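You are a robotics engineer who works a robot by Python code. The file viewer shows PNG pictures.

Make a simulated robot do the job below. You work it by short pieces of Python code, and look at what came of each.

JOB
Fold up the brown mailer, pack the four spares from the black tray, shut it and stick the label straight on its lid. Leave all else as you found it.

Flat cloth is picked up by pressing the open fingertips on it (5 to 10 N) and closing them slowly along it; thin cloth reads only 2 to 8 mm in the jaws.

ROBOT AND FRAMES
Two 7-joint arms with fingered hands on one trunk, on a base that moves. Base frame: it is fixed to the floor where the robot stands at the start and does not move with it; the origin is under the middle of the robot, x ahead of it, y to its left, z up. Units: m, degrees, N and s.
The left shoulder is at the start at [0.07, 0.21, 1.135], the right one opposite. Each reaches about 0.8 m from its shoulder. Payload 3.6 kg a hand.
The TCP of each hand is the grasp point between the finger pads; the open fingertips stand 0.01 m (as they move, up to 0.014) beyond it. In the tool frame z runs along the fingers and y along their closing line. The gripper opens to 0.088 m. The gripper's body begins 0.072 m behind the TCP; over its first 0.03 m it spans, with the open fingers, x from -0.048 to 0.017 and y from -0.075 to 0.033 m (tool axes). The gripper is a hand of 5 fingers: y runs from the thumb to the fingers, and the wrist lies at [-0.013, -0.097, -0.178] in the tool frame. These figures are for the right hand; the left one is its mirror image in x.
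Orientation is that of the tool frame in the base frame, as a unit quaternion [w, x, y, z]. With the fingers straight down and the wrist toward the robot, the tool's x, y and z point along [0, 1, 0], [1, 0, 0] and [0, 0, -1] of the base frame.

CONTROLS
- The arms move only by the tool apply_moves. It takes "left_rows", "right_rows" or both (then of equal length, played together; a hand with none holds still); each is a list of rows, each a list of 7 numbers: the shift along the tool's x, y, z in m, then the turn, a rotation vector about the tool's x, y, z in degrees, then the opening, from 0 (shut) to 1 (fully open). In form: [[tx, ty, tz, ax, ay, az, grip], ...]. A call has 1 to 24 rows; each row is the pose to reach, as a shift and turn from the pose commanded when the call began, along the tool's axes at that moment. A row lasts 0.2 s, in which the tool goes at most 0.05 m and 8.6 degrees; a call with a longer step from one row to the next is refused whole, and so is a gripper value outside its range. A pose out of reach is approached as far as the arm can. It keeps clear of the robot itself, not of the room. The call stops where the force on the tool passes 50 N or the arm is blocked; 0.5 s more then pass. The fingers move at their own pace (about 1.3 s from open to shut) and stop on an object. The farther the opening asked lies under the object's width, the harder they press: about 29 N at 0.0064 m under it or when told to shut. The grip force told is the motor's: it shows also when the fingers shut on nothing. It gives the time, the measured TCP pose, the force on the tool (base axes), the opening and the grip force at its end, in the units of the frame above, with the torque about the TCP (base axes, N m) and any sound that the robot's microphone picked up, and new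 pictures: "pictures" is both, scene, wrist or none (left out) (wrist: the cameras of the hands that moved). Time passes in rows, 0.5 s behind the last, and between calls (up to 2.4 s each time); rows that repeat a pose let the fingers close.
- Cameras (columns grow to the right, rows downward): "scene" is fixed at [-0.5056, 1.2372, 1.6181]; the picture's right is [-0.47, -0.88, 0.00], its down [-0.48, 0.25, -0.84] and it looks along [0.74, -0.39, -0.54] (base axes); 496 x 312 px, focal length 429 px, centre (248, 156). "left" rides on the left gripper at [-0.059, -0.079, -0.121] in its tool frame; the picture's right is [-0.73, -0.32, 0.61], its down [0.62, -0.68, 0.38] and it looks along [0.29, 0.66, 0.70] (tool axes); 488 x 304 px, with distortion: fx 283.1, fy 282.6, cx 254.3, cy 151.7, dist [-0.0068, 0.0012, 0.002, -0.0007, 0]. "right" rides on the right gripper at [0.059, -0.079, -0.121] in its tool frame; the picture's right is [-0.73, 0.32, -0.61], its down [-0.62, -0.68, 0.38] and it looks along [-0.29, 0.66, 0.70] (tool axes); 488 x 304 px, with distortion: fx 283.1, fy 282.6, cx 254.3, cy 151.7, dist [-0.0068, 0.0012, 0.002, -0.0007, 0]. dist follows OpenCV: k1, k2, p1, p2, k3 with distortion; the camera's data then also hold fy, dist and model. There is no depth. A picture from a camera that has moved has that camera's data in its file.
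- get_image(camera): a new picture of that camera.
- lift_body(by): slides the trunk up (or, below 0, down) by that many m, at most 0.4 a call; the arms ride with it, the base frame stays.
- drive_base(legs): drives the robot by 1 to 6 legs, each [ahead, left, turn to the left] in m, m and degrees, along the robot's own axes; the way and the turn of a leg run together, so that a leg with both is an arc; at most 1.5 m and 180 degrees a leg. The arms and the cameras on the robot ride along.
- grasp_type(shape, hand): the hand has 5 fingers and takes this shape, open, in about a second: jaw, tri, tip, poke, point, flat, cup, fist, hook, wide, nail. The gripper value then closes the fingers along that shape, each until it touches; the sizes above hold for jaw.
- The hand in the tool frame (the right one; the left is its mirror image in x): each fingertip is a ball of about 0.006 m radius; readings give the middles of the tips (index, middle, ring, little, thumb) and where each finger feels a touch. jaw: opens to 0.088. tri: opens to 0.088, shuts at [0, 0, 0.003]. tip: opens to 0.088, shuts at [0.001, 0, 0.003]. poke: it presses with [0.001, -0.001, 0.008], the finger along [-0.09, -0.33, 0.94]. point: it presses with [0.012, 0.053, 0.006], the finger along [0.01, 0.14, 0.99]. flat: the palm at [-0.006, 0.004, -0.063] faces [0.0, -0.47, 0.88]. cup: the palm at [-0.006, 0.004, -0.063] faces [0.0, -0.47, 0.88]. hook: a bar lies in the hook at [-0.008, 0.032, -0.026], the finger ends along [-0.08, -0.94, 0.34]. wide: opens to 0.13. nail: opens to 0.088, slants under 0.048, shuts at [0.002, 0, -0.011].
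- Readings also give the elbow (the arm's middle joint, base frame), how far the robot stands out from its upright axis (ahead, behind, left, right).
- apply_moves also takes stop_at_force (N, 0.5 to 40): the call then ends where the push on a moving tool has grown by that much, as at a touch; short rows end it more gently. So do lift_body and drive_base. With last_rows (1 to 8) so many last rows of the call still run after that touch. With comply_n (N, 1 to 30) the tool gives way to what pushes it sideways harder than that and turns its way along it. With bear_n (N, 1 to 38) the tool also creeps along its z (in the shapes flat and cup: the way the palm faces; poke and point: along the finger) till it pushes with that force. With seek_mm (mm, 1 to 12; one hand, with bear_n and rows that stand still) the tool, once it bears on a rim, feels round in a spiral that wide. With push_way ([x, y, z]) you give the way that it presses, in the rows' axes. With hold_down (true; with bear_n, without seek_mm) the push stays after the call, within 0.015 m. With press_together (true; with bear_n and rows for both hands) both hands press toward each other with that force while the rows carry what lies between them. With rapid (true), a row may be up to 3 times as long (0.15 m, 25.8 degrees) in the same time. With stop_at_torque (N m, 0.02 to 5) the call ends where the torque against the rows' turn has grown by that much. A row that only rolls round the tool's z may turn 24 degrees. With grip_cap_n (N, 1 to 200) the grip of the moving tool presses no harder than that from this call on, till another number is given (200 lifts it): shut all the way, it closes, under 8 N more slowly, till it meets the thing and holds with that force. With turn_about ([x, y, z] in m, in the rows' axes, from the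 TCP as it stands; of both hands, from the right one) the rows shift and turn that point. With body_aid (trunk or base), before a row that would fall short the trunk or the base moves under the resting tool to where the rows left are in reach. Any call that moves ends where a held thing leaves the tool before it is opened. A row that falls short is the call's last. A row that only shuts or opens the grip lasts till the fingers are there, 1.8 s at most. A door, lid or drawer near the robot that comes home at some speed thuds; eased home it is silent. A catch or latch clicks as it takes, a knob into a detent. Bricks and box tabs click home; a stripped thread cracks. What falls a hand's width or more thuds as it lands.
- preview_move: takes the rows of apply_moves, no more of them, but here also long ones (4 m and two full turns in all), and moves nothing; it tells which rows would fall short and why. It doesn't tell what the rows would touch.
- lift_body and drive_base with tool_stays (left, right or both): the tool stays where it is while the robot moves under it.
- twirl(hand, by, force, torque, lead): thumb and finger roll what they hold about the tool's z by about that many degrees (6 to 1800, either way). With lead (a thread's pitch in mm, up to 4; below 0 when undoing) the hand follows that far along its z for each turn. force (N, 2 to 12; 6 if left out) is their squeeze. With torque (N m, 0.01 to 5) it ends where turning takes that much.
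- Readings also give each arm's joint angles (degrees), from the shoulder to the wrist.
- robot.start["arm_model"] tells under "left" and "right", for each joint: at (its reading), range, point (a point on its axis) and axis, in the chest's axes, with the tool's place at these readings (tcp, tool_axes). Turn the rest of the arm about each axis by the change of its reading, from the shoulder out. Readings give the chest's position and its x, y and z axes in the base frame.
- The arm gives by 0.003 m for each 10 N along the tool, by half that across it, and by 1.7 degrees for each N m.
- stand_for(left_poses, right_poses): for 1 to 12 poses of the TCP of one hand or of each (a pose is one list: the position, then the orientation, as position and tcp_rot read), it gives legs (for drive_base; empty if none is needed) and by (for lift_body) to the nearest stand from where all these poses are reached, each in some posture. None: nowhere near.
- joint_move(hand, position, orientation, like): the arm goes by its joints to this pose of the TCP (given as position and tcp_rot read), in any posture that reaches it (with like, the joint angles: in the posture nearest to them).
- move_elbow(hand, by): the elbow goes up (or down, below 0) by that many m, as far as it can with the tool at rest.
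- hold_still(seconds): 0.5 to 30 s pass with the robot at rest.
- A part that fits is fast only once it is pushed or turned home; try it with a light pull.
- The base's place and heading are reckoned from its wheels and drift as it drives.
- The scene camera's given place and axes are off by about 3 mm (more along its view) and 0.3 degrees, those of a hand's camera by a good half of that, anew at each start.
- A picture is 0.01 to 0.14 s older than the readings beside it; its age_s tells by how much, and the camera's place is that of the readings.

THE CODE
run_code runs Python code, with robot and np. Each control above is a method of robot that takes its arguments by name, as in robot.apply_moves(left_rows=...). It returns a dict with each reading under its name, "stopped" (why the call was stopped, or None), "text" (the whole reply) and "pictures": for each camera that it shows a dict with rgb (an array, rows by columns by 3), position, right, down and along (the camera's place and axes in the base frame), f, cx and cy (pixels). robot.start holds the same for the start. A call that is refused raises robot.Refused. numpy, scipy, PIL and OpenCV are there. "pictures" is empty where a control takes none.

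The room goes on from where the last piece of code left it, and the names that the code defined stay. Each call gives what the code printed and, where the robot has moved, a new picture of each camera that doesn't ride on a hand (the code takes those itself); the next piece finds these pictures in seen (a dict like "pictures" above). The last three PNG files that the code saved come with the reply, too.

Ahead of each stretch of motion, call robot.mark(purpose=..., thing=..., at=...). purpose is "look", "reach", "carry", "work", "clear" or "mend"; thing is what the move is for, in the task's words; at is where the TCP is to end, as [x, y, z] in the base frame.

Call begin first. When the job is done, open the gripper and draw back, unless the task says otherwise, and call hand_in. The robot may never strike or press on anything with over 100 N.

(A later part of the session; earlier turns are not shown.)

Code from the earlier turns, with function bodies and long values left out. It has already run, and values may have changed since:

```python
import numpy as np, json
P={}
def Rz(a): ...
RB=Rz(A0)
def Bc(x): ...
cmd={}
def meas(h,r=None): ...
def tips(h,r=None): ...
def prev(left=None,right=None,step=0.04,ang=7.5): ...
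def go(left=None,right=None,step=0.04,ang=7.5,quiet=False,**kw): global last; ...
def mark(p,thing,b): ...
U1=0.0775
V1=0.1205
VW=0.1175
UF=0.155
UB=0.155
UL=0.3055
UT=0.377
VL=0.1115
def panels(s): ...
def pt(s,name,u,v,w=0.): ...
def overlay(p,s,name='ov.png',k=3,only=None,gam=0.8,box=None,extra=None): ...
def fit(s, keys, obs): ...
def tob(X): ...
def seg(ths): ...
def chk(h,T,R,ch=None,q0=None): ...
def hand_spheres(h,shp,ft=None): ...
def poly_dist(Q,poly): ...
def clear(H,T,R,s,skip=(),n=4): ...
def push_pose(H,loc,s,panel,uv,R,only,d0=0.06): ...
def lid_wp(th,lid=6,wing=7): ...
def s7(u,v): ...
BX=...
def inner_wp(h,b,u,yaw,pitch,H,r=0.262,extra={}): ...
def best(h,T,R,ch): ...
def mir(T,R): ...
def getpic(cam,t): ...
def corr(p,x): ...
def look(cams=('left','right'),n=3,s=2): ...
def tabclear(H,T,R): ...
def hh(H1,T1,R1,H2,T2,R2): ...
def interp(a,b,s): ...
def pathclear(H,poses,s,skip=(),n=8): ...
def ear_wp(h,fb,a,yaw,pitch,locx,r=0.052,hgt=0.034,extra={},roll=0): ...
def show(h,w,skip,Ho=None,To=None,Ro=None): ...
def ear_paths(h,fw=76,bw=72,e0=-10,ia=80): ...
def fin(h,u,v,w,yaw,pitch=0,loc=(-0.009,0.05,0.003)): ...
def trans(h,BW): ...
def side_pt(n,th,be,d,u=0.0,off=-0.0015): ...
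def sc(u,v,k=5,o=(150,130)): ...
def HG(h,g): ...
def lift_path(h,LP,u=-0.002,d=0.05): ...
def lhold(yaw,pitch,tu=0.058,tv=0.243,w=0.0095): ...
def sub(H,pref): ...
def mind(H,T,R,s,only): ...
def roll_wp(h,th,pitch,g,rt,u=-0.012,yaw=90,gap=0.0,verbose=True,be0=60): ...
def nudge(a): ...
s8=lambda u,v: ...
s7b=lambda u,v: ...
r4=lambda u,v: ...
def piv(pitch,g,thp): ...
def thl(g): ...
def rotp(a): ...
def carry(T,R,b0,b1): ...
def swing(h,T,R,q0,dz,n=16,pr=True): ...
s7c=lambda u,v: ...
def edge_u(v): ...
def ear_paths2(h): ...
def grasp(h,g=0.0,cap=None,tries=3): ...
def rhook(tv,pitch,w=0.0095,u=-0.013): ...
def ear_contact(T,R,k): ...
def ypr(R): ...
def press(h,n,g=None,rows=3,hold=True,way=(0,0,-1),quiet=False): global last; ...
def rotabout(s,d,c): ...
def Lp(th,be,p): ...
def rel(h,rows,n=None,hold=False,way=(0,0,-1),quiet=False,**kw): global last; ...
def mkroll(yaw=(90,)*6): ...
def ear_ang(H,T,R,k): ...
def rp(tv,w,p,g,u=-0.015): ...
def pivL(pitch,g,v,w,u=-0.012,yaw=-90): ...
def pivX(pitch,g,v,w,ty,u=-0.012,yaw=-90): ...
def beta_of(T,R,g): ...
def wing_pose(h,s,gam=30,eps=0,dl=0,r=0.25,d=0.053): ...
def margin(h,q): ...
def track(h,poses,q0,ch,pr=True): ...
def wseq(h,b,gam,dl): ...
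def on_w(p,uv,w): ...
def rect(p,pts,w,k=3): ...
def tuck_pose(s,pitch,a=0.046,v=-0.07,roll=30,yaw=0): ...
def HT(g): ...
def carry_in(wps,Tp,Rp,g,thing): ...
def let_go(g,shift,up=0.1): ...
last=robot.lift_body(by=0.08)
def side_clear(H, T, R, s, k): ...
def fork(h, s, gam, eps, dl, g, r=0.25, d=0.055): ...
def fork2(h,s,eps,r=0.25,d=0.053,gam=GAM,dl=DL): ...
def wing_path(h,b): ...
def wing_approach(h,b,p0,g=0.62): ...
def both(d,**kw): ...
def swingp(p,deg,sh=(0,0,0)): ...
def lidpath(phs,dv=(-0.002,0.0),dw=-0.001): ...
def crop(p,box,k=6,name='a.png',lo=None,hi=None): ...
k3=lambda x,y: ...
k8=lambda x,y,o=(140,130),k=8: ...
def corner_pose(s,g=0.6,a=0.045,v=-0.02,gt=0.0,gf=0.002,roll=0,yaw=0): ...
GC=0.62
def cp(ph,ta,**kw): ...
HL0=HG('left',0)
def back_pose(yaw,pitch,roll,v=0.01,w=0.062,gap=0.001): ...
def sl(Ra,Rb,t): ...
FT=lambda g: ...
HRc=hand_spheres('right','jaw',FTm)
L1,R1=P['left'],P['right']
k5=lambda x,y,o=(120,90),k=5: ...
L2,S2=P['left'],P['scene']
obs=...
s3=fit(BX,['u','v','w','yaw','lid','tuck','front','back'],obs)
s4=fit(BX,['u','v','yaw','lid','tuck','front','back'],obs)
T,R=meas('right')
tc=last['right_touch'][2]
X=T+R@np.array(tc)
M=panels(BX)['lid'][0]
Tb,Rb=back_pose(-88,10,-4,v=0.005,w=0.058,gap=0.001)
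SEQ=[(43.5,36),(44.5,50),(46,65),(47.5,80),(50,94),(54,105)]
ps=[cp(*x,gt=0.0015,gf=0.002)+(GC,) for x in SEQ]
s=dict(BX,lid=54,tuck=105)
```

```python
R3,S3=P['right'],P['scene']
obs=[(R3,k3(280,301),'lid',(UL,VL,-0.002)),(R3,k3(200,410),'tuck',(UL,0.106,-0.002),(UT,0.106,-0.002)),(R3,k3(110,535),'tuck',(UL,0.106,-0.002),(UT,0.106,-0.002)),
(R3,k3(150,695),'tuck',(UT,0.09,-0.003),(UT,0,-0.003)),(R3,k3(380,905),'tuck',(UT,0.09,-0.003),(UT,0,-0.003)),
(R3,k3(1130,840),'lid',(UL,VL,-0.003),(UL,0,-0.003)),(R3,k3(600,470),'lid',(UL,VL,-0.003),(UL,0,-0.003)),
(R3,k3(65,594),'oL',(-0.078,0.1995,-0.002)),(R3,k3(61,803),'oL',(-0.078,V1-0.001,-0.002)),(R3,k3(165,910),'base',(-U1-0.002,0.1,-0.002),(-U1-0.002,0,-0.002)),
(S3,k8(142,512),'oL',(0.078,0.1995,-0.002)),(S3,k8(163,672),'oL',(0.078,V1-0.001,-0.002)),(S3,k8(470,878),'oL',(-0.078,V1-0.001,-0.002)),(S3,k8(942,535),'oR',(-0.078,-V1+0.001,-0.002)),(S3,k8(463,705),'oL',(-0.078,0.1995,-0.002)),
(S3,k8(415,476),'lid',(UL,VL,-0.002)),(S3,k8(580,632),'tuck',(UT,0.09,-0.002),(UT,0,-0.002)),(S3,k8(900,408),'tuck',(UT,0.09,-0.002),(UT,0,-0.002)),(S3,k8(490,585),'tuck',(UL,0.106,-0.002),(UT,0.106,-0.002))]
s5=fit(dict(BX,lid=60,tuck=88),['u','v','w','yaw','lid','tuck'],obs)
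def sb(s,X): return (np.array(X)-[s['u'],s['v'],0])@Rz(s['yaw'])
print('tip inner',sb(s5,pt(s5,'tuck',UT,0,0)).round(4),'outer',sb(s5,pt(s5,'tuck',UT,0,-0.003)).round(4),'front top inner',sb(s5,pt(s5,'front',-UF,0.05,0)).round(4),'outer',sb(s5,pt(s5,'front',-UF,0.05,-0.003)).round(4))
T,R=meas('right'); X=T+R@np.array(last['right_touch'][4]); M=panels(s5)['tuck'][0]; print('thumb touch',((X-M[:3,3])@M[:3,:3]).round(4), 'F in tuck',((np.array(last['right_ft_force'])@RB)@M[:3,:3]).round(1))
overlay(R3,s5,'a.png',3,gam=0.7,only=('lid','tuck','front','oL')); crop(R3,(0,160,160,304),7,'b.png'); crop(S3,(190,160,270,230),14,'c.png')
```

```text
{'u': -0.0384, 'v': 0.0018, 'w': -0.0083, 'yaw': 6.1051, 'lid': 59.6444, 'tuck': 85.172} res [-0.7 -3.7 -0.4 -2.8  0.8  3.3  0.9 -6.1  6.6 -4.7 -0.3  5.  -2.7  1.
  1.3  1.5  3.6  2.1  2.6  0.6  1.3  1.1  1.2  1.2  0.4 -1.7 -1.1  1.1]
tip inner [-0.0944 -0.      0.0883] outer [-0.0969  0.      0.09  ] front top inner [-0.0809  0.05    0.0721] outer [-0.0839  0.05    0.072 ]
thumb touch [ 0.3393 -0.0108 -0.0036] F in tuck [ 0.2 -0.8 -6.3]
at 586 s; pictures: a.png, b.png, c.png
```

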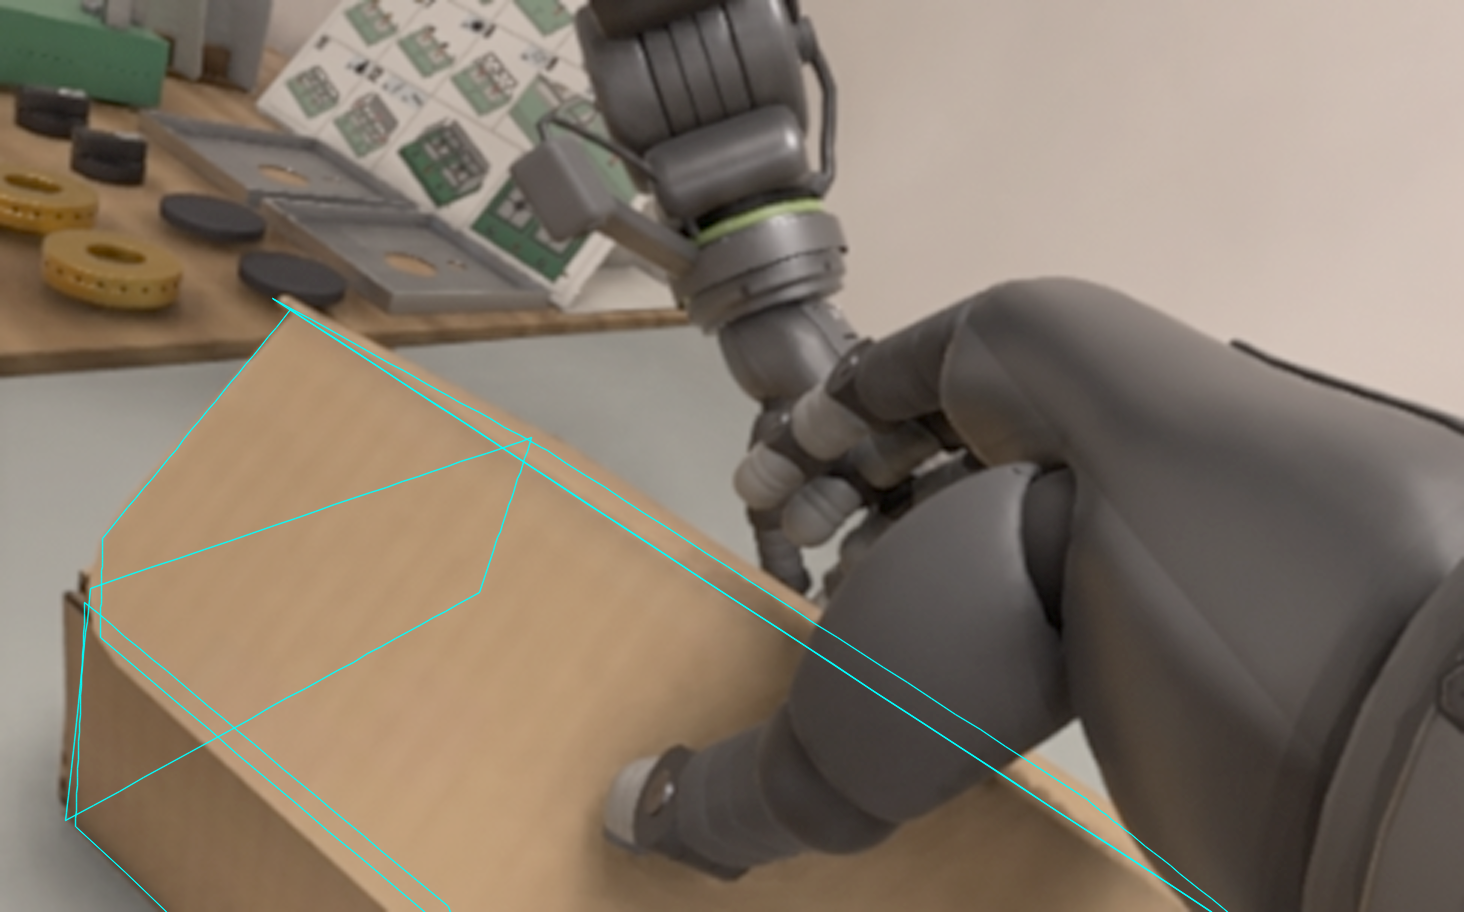

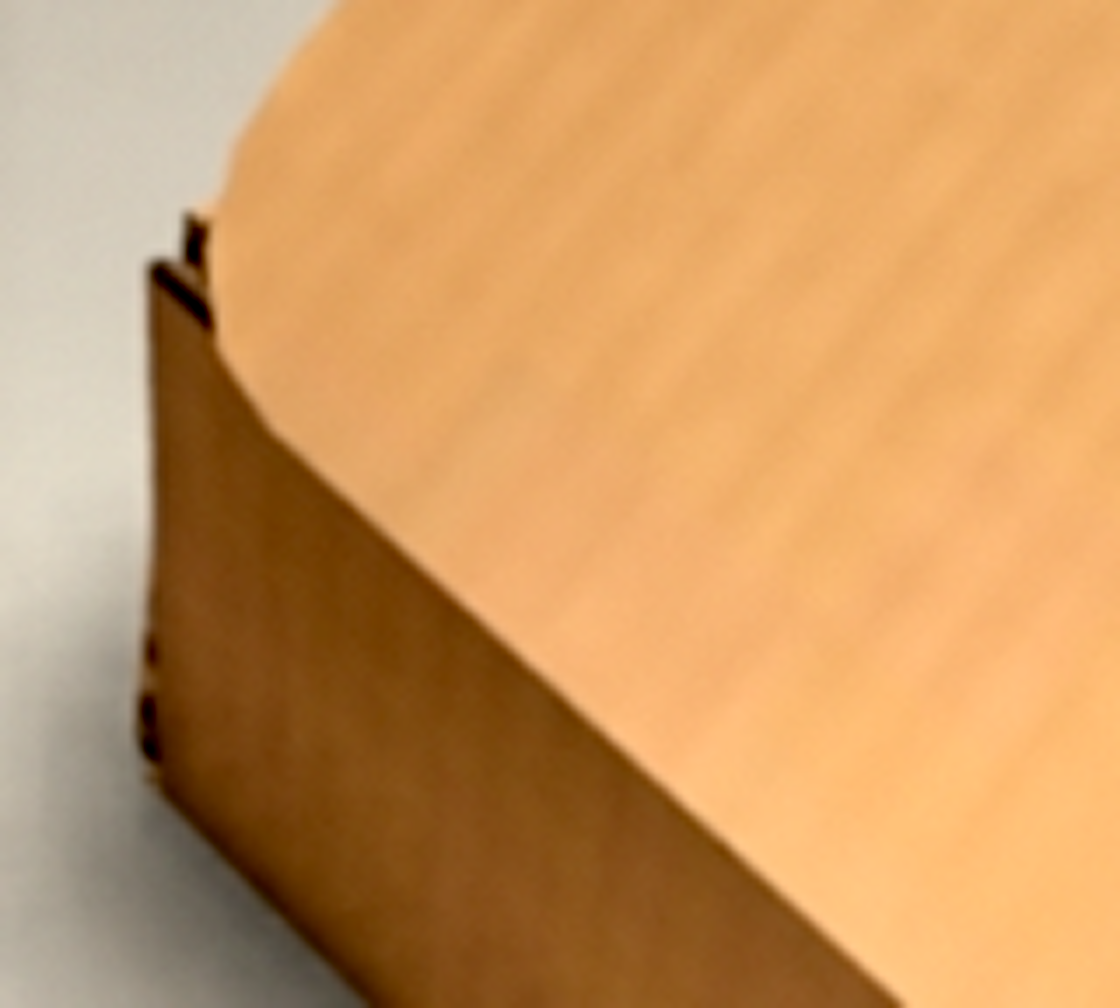

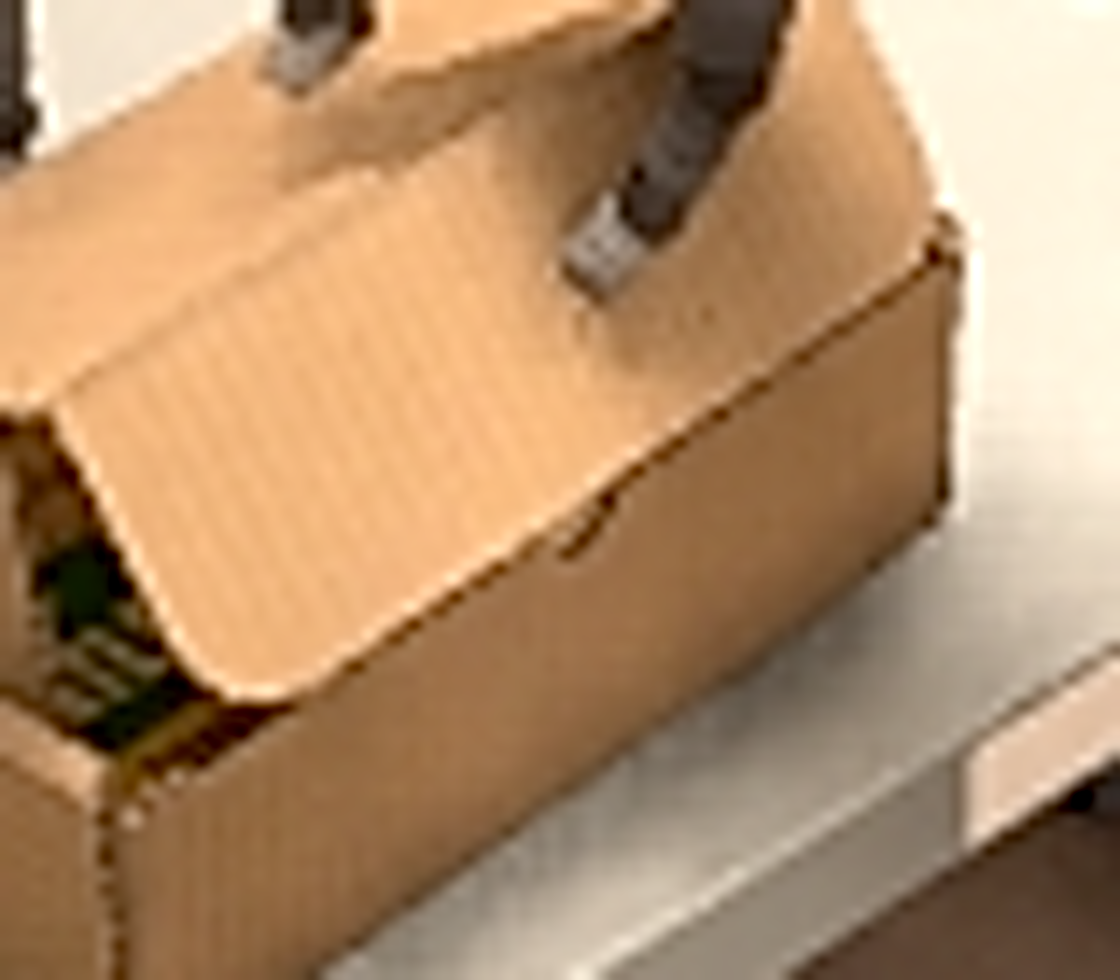

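```python
s6=fit(dict(BX,lid=60,tuck=88,w=-0.005),['u','v','yaw','lid','tuck','front'],obs)
print('tip inner',sb(s6,pt(s6,'tuck',UT,0,0)).round(4),'front top inner',sb(s6,pt(s6,'front',-UF,0.05,0)).round(4))
BX.update({k:s5[k] for k in ('u','v','w','yaw','lid','tuck')})
FTm=np.array(last['right_fingertips']); print(FTm.round(4).tolist())
M=panels(BX)['lid'][0]; print('tips in lid',((tips('right')-M[:3,3])@M[:3,:3]).round(4).tolist())
M=panels(BX)['tuck'][0]; th=(tips('right')[4]-M[:3,3])@M[:3,:3]; print('thumb in tuck',th.round(4))
print('now',tob(meas('right')[0]).round(4),ypr(meas('right')[1]).round(1),'cmd',tob(cmd['right'][0]).round(4))
kw=dict(a=th[0]-UL,v=th[1],gt=-th[2]-0.0092)
for x,gf in [((59.6,85.2),0.012),((59.5,96),0.008),((59.5,106),0.004),((63,107),0.001),((68,106),0.001),((72,105),0.001)]:
    T,R=cp(*x,gf=gf,**kw); s=dict(BX,lid=x[0],tuck=x[1]); print(x,tob(T).round(4),ypr(R).round(1),'thumb',tob(T+R@FTm[4]).round(4),'tip',tob(pt(s,'tuck',UT,0,-0.003))[[0,2]].round(4),clear(HRc,T,R,s,n=3))
```

```text
{'u': -0.039, 'v': 0.0002, 'yaw': 6.336, 'lid': 60.4759, 'tuck': 85.8328, 'front': 87.5} res [-1.8 -4.3 -0.5 -2.   0.2  3.   1.6 -5.9  6.7 -6.4 -0.3  4.6 -2.4  1.5
  0.3  2.   2.7  2.8  1.5  1.1  0.2  1.8  0.   2.3 -0.  -1.8 -1.   2. ]
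tip inner [-0.0939 -0.      0.0887] front top inner [-0.0809  0.05    0.0754]
[[0.0056, 0.0335, 0.0043], [-0.0089, 0.0333, 0.0031], [-0.0227, 0.0342, 0.0011], [-0.0361, 0.0352, -0.0103], [0.0005, -0.0357, 0.0025]]
tips in lid [[0.2814, 0.0105, -0.0259], [0.2748, -0.0024, -0.0249], [0.2685, -0.0149, -0.0254], [0.2686, -0.0315, -0.0313], [0.317, -0.0104, 0.0299]]
thumb in tuck [ 0.3362 -0.0104 -0.009 ]
now [-0.0481 -0.0039  0.1445] [31.2 27.9 20.3] cmd [-0.0459 -0.0063  0.1437]
(59.6, 85.2) [-0.0469 -0.0028  0.142 ] [31.4 23.1 22.3] thumb [-0.0785 -0.0104  0.1271] tip [-0.0968  0.0901] [(-0.0018, 'tuck', 'th_1.0', [0.335, -0.01, -0.008]), (0.012, 'lid', 'f1_1.0', [0.271, -0.0, -0.021]), (0.0489, 'front', 'th_1.0', [-0.21, -0.01, 0.007])]
(59.5, 96) [-0.0419 -0.0028  0.1364] [30.4 20.4 23.4] thumb [-0.0742 -0.0104  0.123 ] tip [-0.0853  0.0833] [(-0.0021, 'tuck', 'th_1.0', [0.335, -0.01, -0.007]), (0.0082, 'lid', 'f1_1.0', [0.262, -0.0, -0.017]), (0.0453, 'front', 'th_1.0', [-0.206, -0.01, 0.011])]
(59.5, 106) [-0.0366 -0.0028  0.1311] [28.9 16.9 24.8] thumb [-0.0697 -0.0104  0.1198] tip [-0.0737  0.0788] [(-0.0023, 'tuck', 'th_1.0', [0.336, -0.01, -0.007]), (0.0046, 'lid', 'f1_1.0', [0.254, -0.0, -0.014]), (0.043, 'front', 'th_1.0', [-0.202, -0.01, 0.015])]
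(63, 107) [-0.0388 -0.0028  0.1222] [29.2 17.5 24.6] thumb [-0.0718 -0.0104  0.1105] tip [-0.0726  0.0693] [(-0.0023, 'tuck', 'th_1.0', [0.336, -0.01, -0.007]), (0.0019, 'lid', 'f1_1.0', [0.251, -0.0, -0.011]), (0.0336, 'front', 'th_1.0', [-0.193, -0.01, 0.013])]
(68, 106) [-0.0433 -0.0028  0.1121] [31.2 22.5 22.6] thumb [-0.0751 -0.0104  0.0976] tip [-0.073   0.0565] [(-0.0023, 'tuck', 'th_1.0', [0.336, -0.01, -0.007]), (0.0019, 'lid', 'f1_1.0', [0.252, -0.0, -0.011]), (0.0204, 'front', 'th_1.0', [-0.18, -0.01, 0.009])]
(72, 105) [-0.0463 -0.0028  0.1038] [32.6 26.3 20.8] thumb [-0.077  -0.0104  0.0871] tip [-0.0728  0.0462] [(-0.0023, 'tuck', 'th_1.0', [0.336, -0.01, -0.007]), (0.0019, 'lid', 'f1_1.0', [0.252, -0.0, -0.011]), (0.0099, 'front', 'th_1.0', [-0.17, -0.01, 0.006])]
at 586 s; pictures: none, as the robot has not moved
```

```python
off=cmd['right'][0]-meas('right')[0]; off[1]=0; kw['v']=th[1]-0.001
ps=[(lambda p:(p[0]+off,p[1],GC))(cp(*x,gf=gf,**kw)) for x,gf in [((59.2,96),0.011),((59,106),0.005)]]
mark('work','tuck flap: push its tip inside the front wall',ps[-1][0])
r=go(right=ps,step=0.004,ang=3,stop_at_force=10)
look(('right','scene'))
s=dict(BX,lid=59,tuck=106)
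overlay(P['right'],s,'a.png',3,gam=0.7,only=('lid','tuck','front')); overlay(P['scene'],s,'b.png',8,box=(140,130,290,250),gam=0.7,only=('lid','tuck','front','oL')); overlay(P['scene'],None,'c.png',8,box=(140,130,290,250),gam=0.7)
```

```text
t 587.9 stopped: None
  left T [0.053  0.0148 0.0592] ypr [-83.8  10.   -4. ] F [ 4.1  1.4 -1.3] w 0.0001 ff 22.1 q [71, 13, -134, 54, 9, 31, 68] elb [-0.1   0.25  0.43]
  right T [-0.0757 -0.0052  0.1322] ypr [28.8 17.  24.7] F [-5.1 -1.7  4.3] w 0.0569 ff 0.0 q [8, 36, -55, 114, 10, -32, 50] elb [-0.34 -0.37  0.3 ]
  | left_touch: [[-0.0128, 0.0113, -0.015], -, -, -, -]
  | right_touch: [-, -, -, -, [-0.0027, -0.0315, 0.0056]]
  | right joints allow a turn about the tool's z of: [70.0, -300.0]
at 588 s; pictures: scene, a.png, b.png, c.png
```

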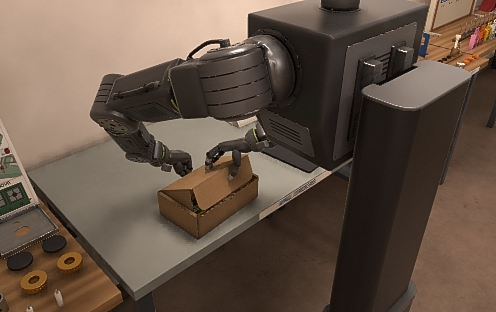

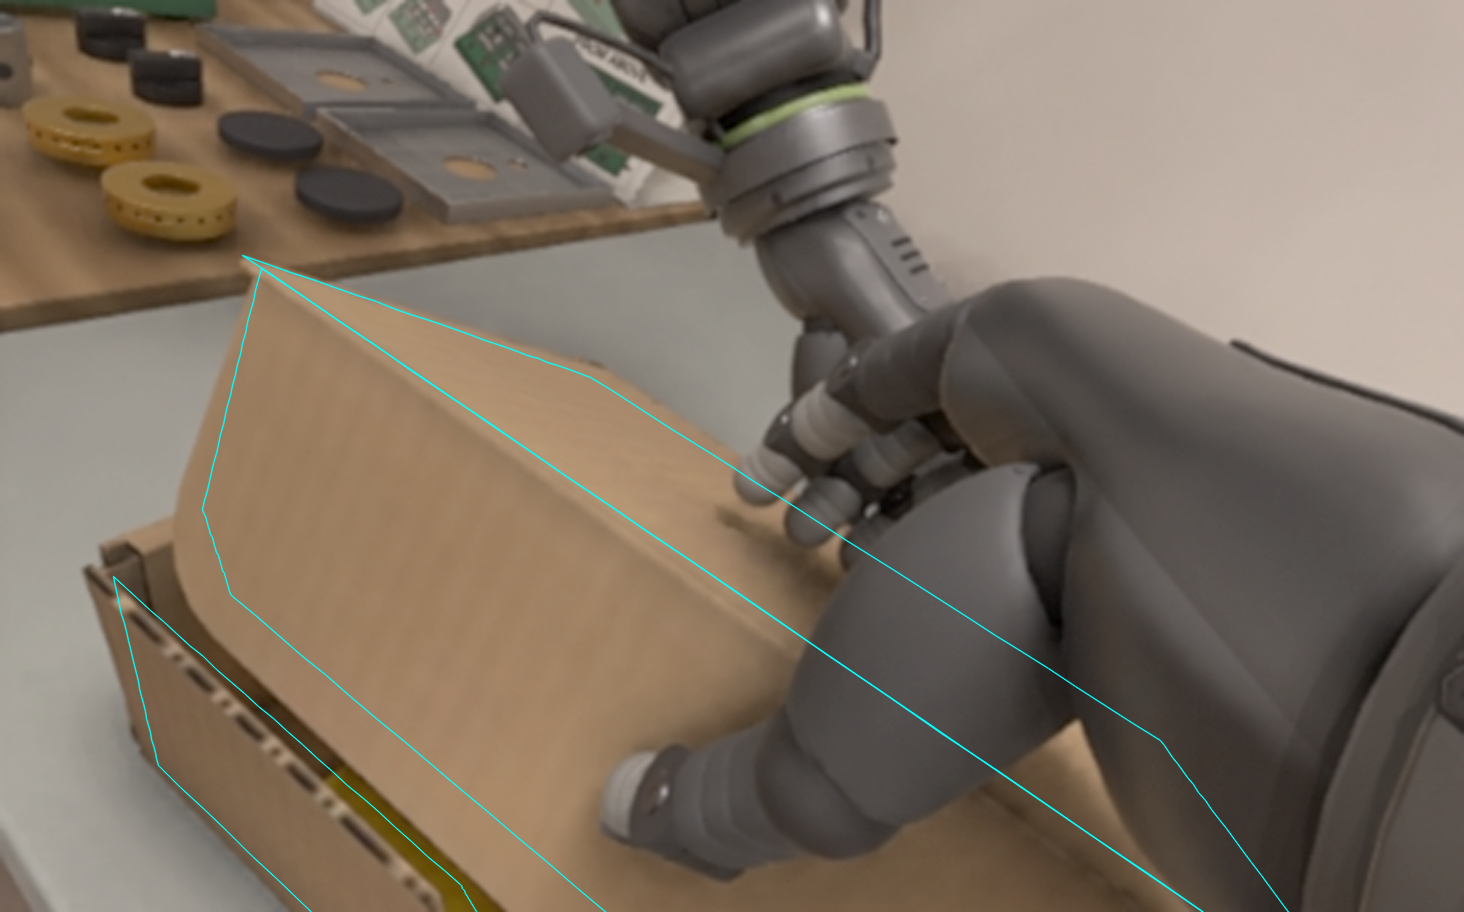

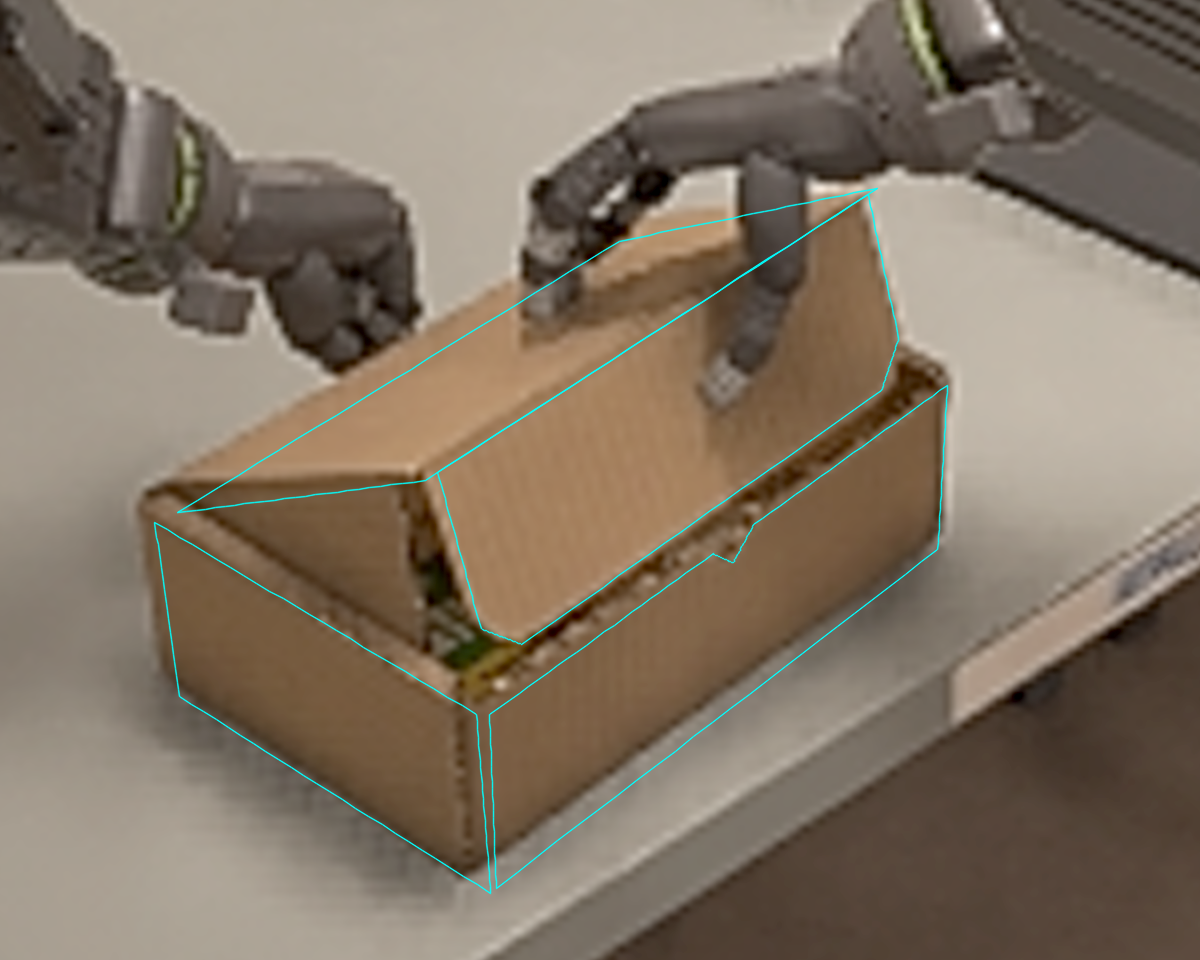

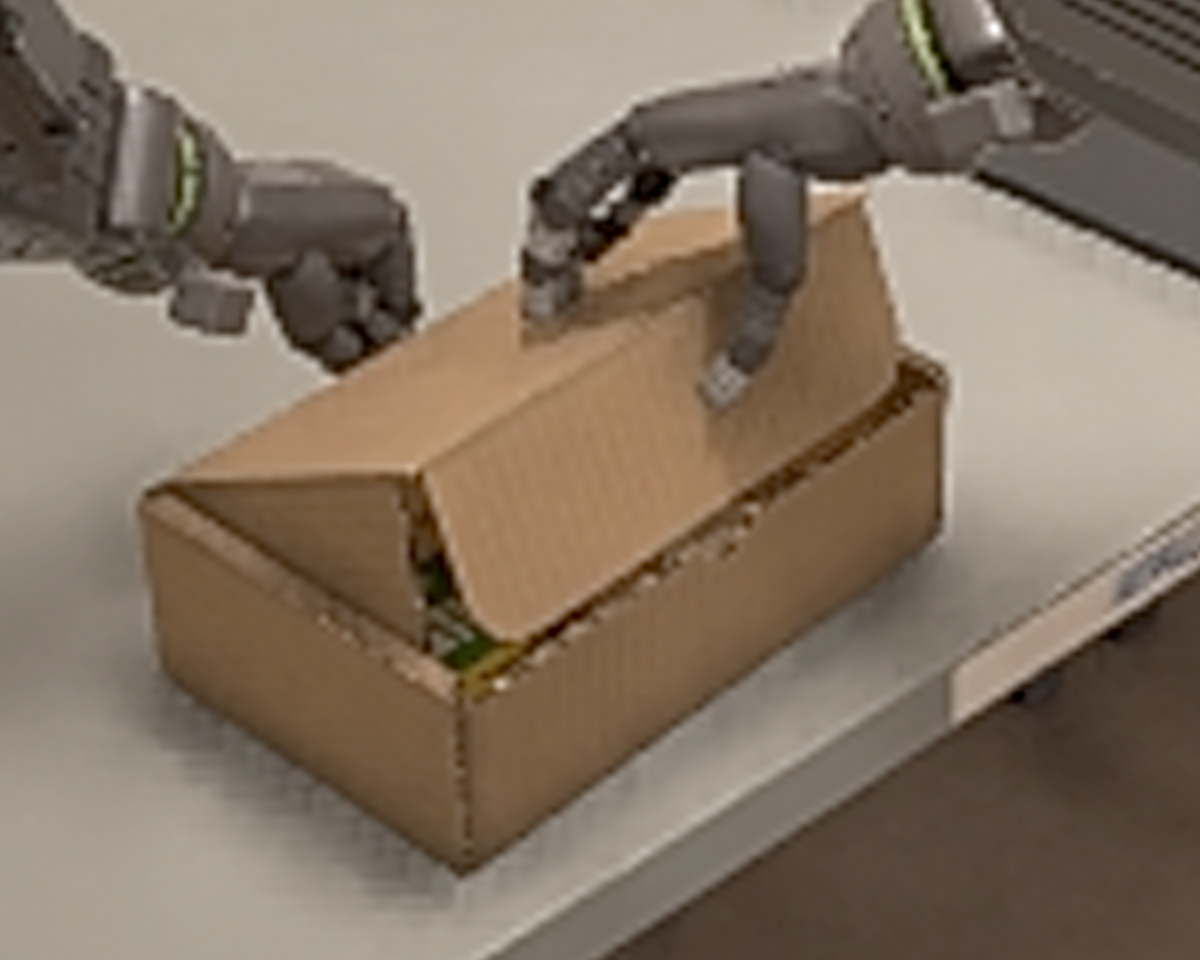

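```python
R4,S4=P['right'],P['scene']
obs=[(R4,k3(243,263),'lid',(UL,VL,-0.002)),(R4,k3(218,370),'tuck',(UL,0.106,-0.003),(UT,0.106,-0.003)),(R4,k3(183,480),'tuck',(UL,0.106,-0.003),(UT,0.106,-0.003)),
(R4,k3(230,662),'tuck',(UT,0.09,-0.003),(UT,0,-0.003)),(R4,k3(480,888),'tuck',(UT,0.09,-0.003),(UT,0,-0.003)),
(R4,k3(780,648),'lid',(UL,VL,-0.0025),(UL,0,-0.0025)),(R4,k3(450,405),'lid',(UL,VL,-0.0025),(UL,0,-0.0025)),(R4,k3(585,358),'lid',(UB,VL,-0.003),(UL,VL,-0.003)),(R4,k3(720,440),'lid',(UB,VL,-0.003),(UB,0,-0.003)),
(R4,k3(130,612),'front',(-UF,VW,-0.0015),(-UF,0,-0.0015)),(R4,k3(425,892),'front',(-UF,VW,-0.0015),(-UF,0,-0.0015)),(R4,k3(85,568),'front',(-UF,VW,-0.0015),(-UF,0,-0.0015)),
(R4,k3(101,548),'oL',(-0.074,0.2005,-0.002)),(R4,k3(134,745),'oL',(-0.078,V1-0.001,-0.002)),(R4,k3(280,910),'base',(-U1-0.002,0.1,-0.002),(-U1-0.002,0,-0.002)),
(S4,k8(142,512),'oL',(0.078,0.1995,-0.002)),(S4,k8(163,672),'oL',(0.078,V1-0.001,-0.002)),(S4,k8(467,876),'oL',(-0.078,V1-0.001,-0.002)),(S4,k8(942,533),'oR',(-0.078,-V1+0.001,-0.002)),(S4,k8(458,703),'oL',(-0.078,0.1995,-0.002)),
(S4,k8(412,472),'lid',(UL,VL,-0.002)),(S4,k8(540,634),'tuck',(UT,0.09,-0.003),(UT,0,-0.003)),(S4,k8(870,402),'tuck',(UT,0.09,-0.003),(UT,0,-0.003)),(S4,k8(462,588),'tuck',(UL,0.106,-0.002),(UT,0.106,-0.002)),(S4,k8(895,350),'tuck',(UL,-0.106,-0.002),(UT,-0.106,-0.002))]
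for keys,w_ in ((['u','v','w','yaw','lid','tuck','front'],-0.005),(['u','v','yaw','lid','tuck','front'],-0.002)):
    s7=fit(dict(BX,lid=59,tuck=104,w=w_),keys,obs)
    print('tip outer',sb(s7,pt(s7,'tuck',UT,0,-0.003)).round(4),'front top inner',sb(s7,pt(s7,'front',-UF,0.05,0)).round(4))
    for c in (R4,):
        print('cam',sb(s7,Bc(c['position'])).round(3))
overlay(R4,s7,'a.png',3,gam=0.7,only=('lid','tuck','front','oL','sL')); crop(R4,(10,150,170,304),7,'b.png')
```

```text
{'u': -0.0409, 'v': 0.0013, 'w': -0.0067, 'yaw': 5.2645, 'lid': 60.657, 'tuck': 102.4085, 'front': 86.5498} res [-4.2 -1.7 -3.1 -1.8  1.8  1.7  1.4 -1.2  2.2 -2.3 -0.2  0.6 -0.5  7.7
 -3.9  1.9  2.9  0.6  1.5  0.7  2.   3.   2.3  2.7  1.5  1.8  1.6  1.3
  2.   1.6 -2.3 -2.6  1.9  2.8]
tip outer [-0.0781  0.      0.0787] front top inner [-0.0822  0.05    0.0737]
cam [-0.147 -0.038  0.242]
{'u': -0.0418, 'v': -0.0018, 'yaw': 5.376, 'lid': 61.6508, 'tuck': 102.903, 'front': 86.2206} res [-5.6 -2.3 -3.5 -1.5  1.7  1.9  1.4 -1.3 -0.2  0.6 -0.3  0.7 -0.6  7.4
 -5.5  1.7  3.   0.5  2.4 -0.9  2.9  1.5  3.5  1.   2.4  0.2  2.7 -0.5
  3.6  0.7 -2.1 -2.3  3.4  3.9]
tip outer [-0.0776  0.      0.0805] front top inner [-0.0826  0.05    0.0783]
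cam [-0.146 -0.035  0.242]
at 588 s; pictures: a.png, b.png
```

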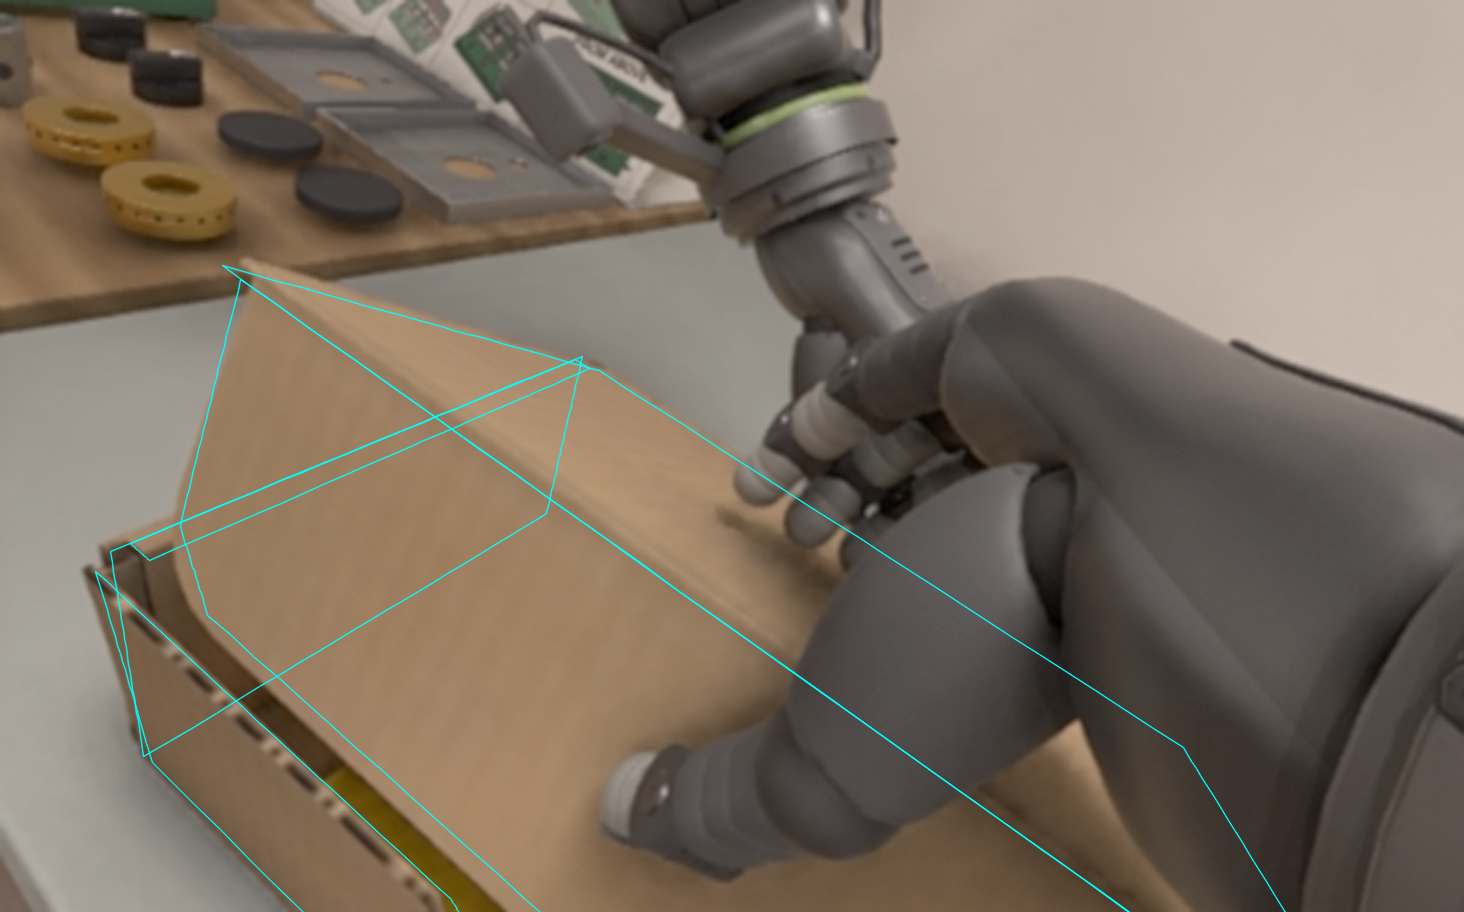

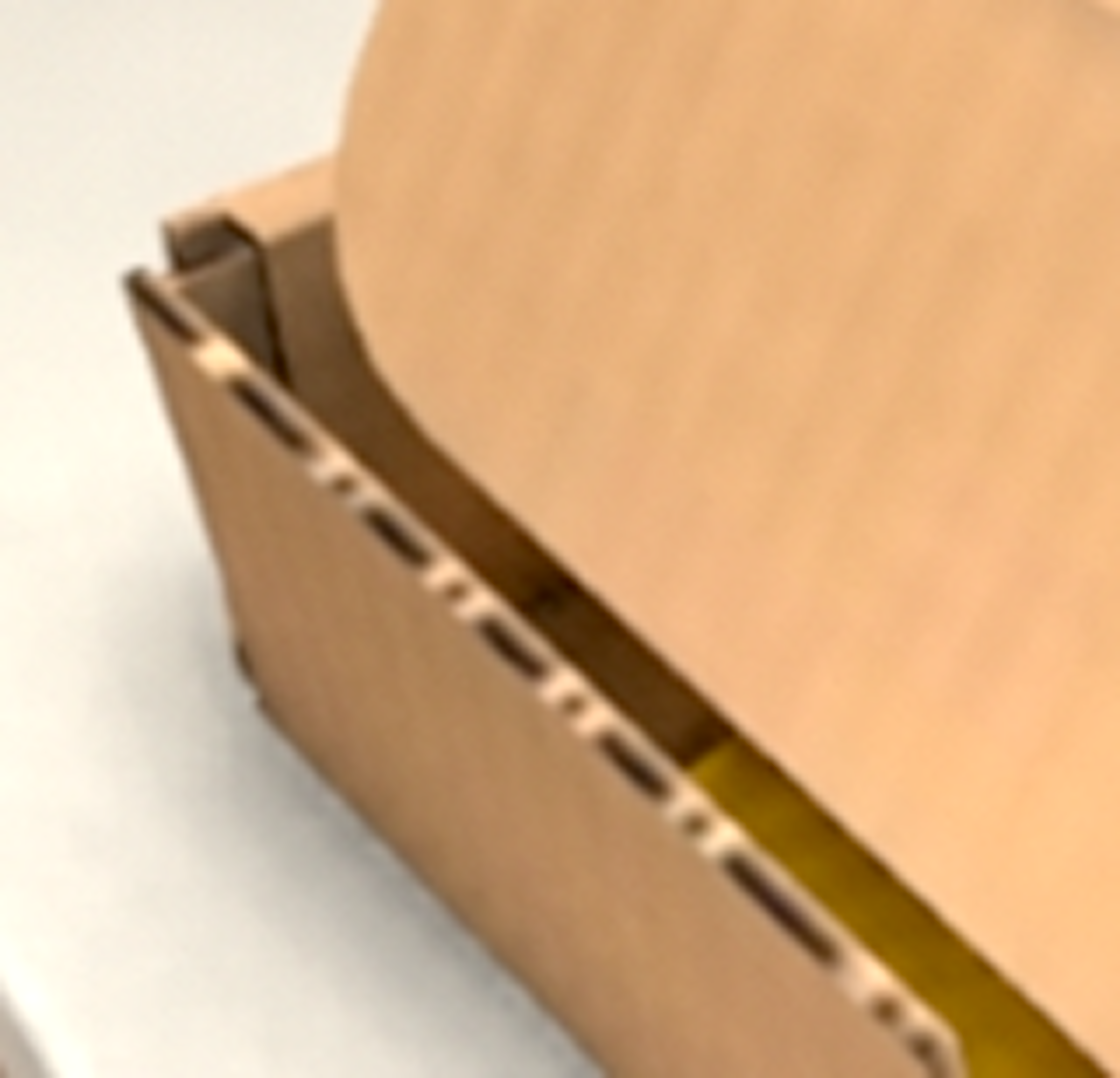

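```python
ps=[(lambda p:(p[0]+off,p[1],GC))(cp(*x,gf=gf,**kw)) for x,gf in [((61,108),0.002),((64,108),0.001),((69,106.5),0.001)]]
mark('work','lid: lower it so the tuck slides in',ps[-1][0])
r=go(right=ps,step=0.005,ang=3,stop_at_force=9)
look(('right','scene'))
overlay(P['right'],None,'a.png',3,gam=0.7); overlay(P['scene'],None,'c.png',8,box=(140,130,290,250),gam=0.7)
```

```text
t 590.0 stopped: None
  left T [0.0531 0.0149 0.0591] ypr [-83.9   9.9  -4.2] F [ 5.4  0.8 -0.6] w 0.0001 ff 22.3 q [71, 13, -134, 54, 9, 31, 68] elb [-0.1   0.25  0.43]
  right T [-0.0809 -0.0066  0.1115] ypr [31.5 23.3 22.4] F [-3.7 -0.6  2.4] w 0.0534 ff 0.0 q [2, 34, -52, 110, 1, -22, 48] elb [-0.37 -0.36  0.29]
  | left_touch: [[-0.0122, 0.0112, -0.0154], -, -, -, -]
  | right_touch: [-, [-0.013, 0.033, 0.0098], -, -, [-0.0015, -0.0288, 0.0038]]
  | right joints allow a turn about the tool's z of: [70.0, -300.0]
at 590 s; pictures: scene, scene.png, a.png, c.png
```

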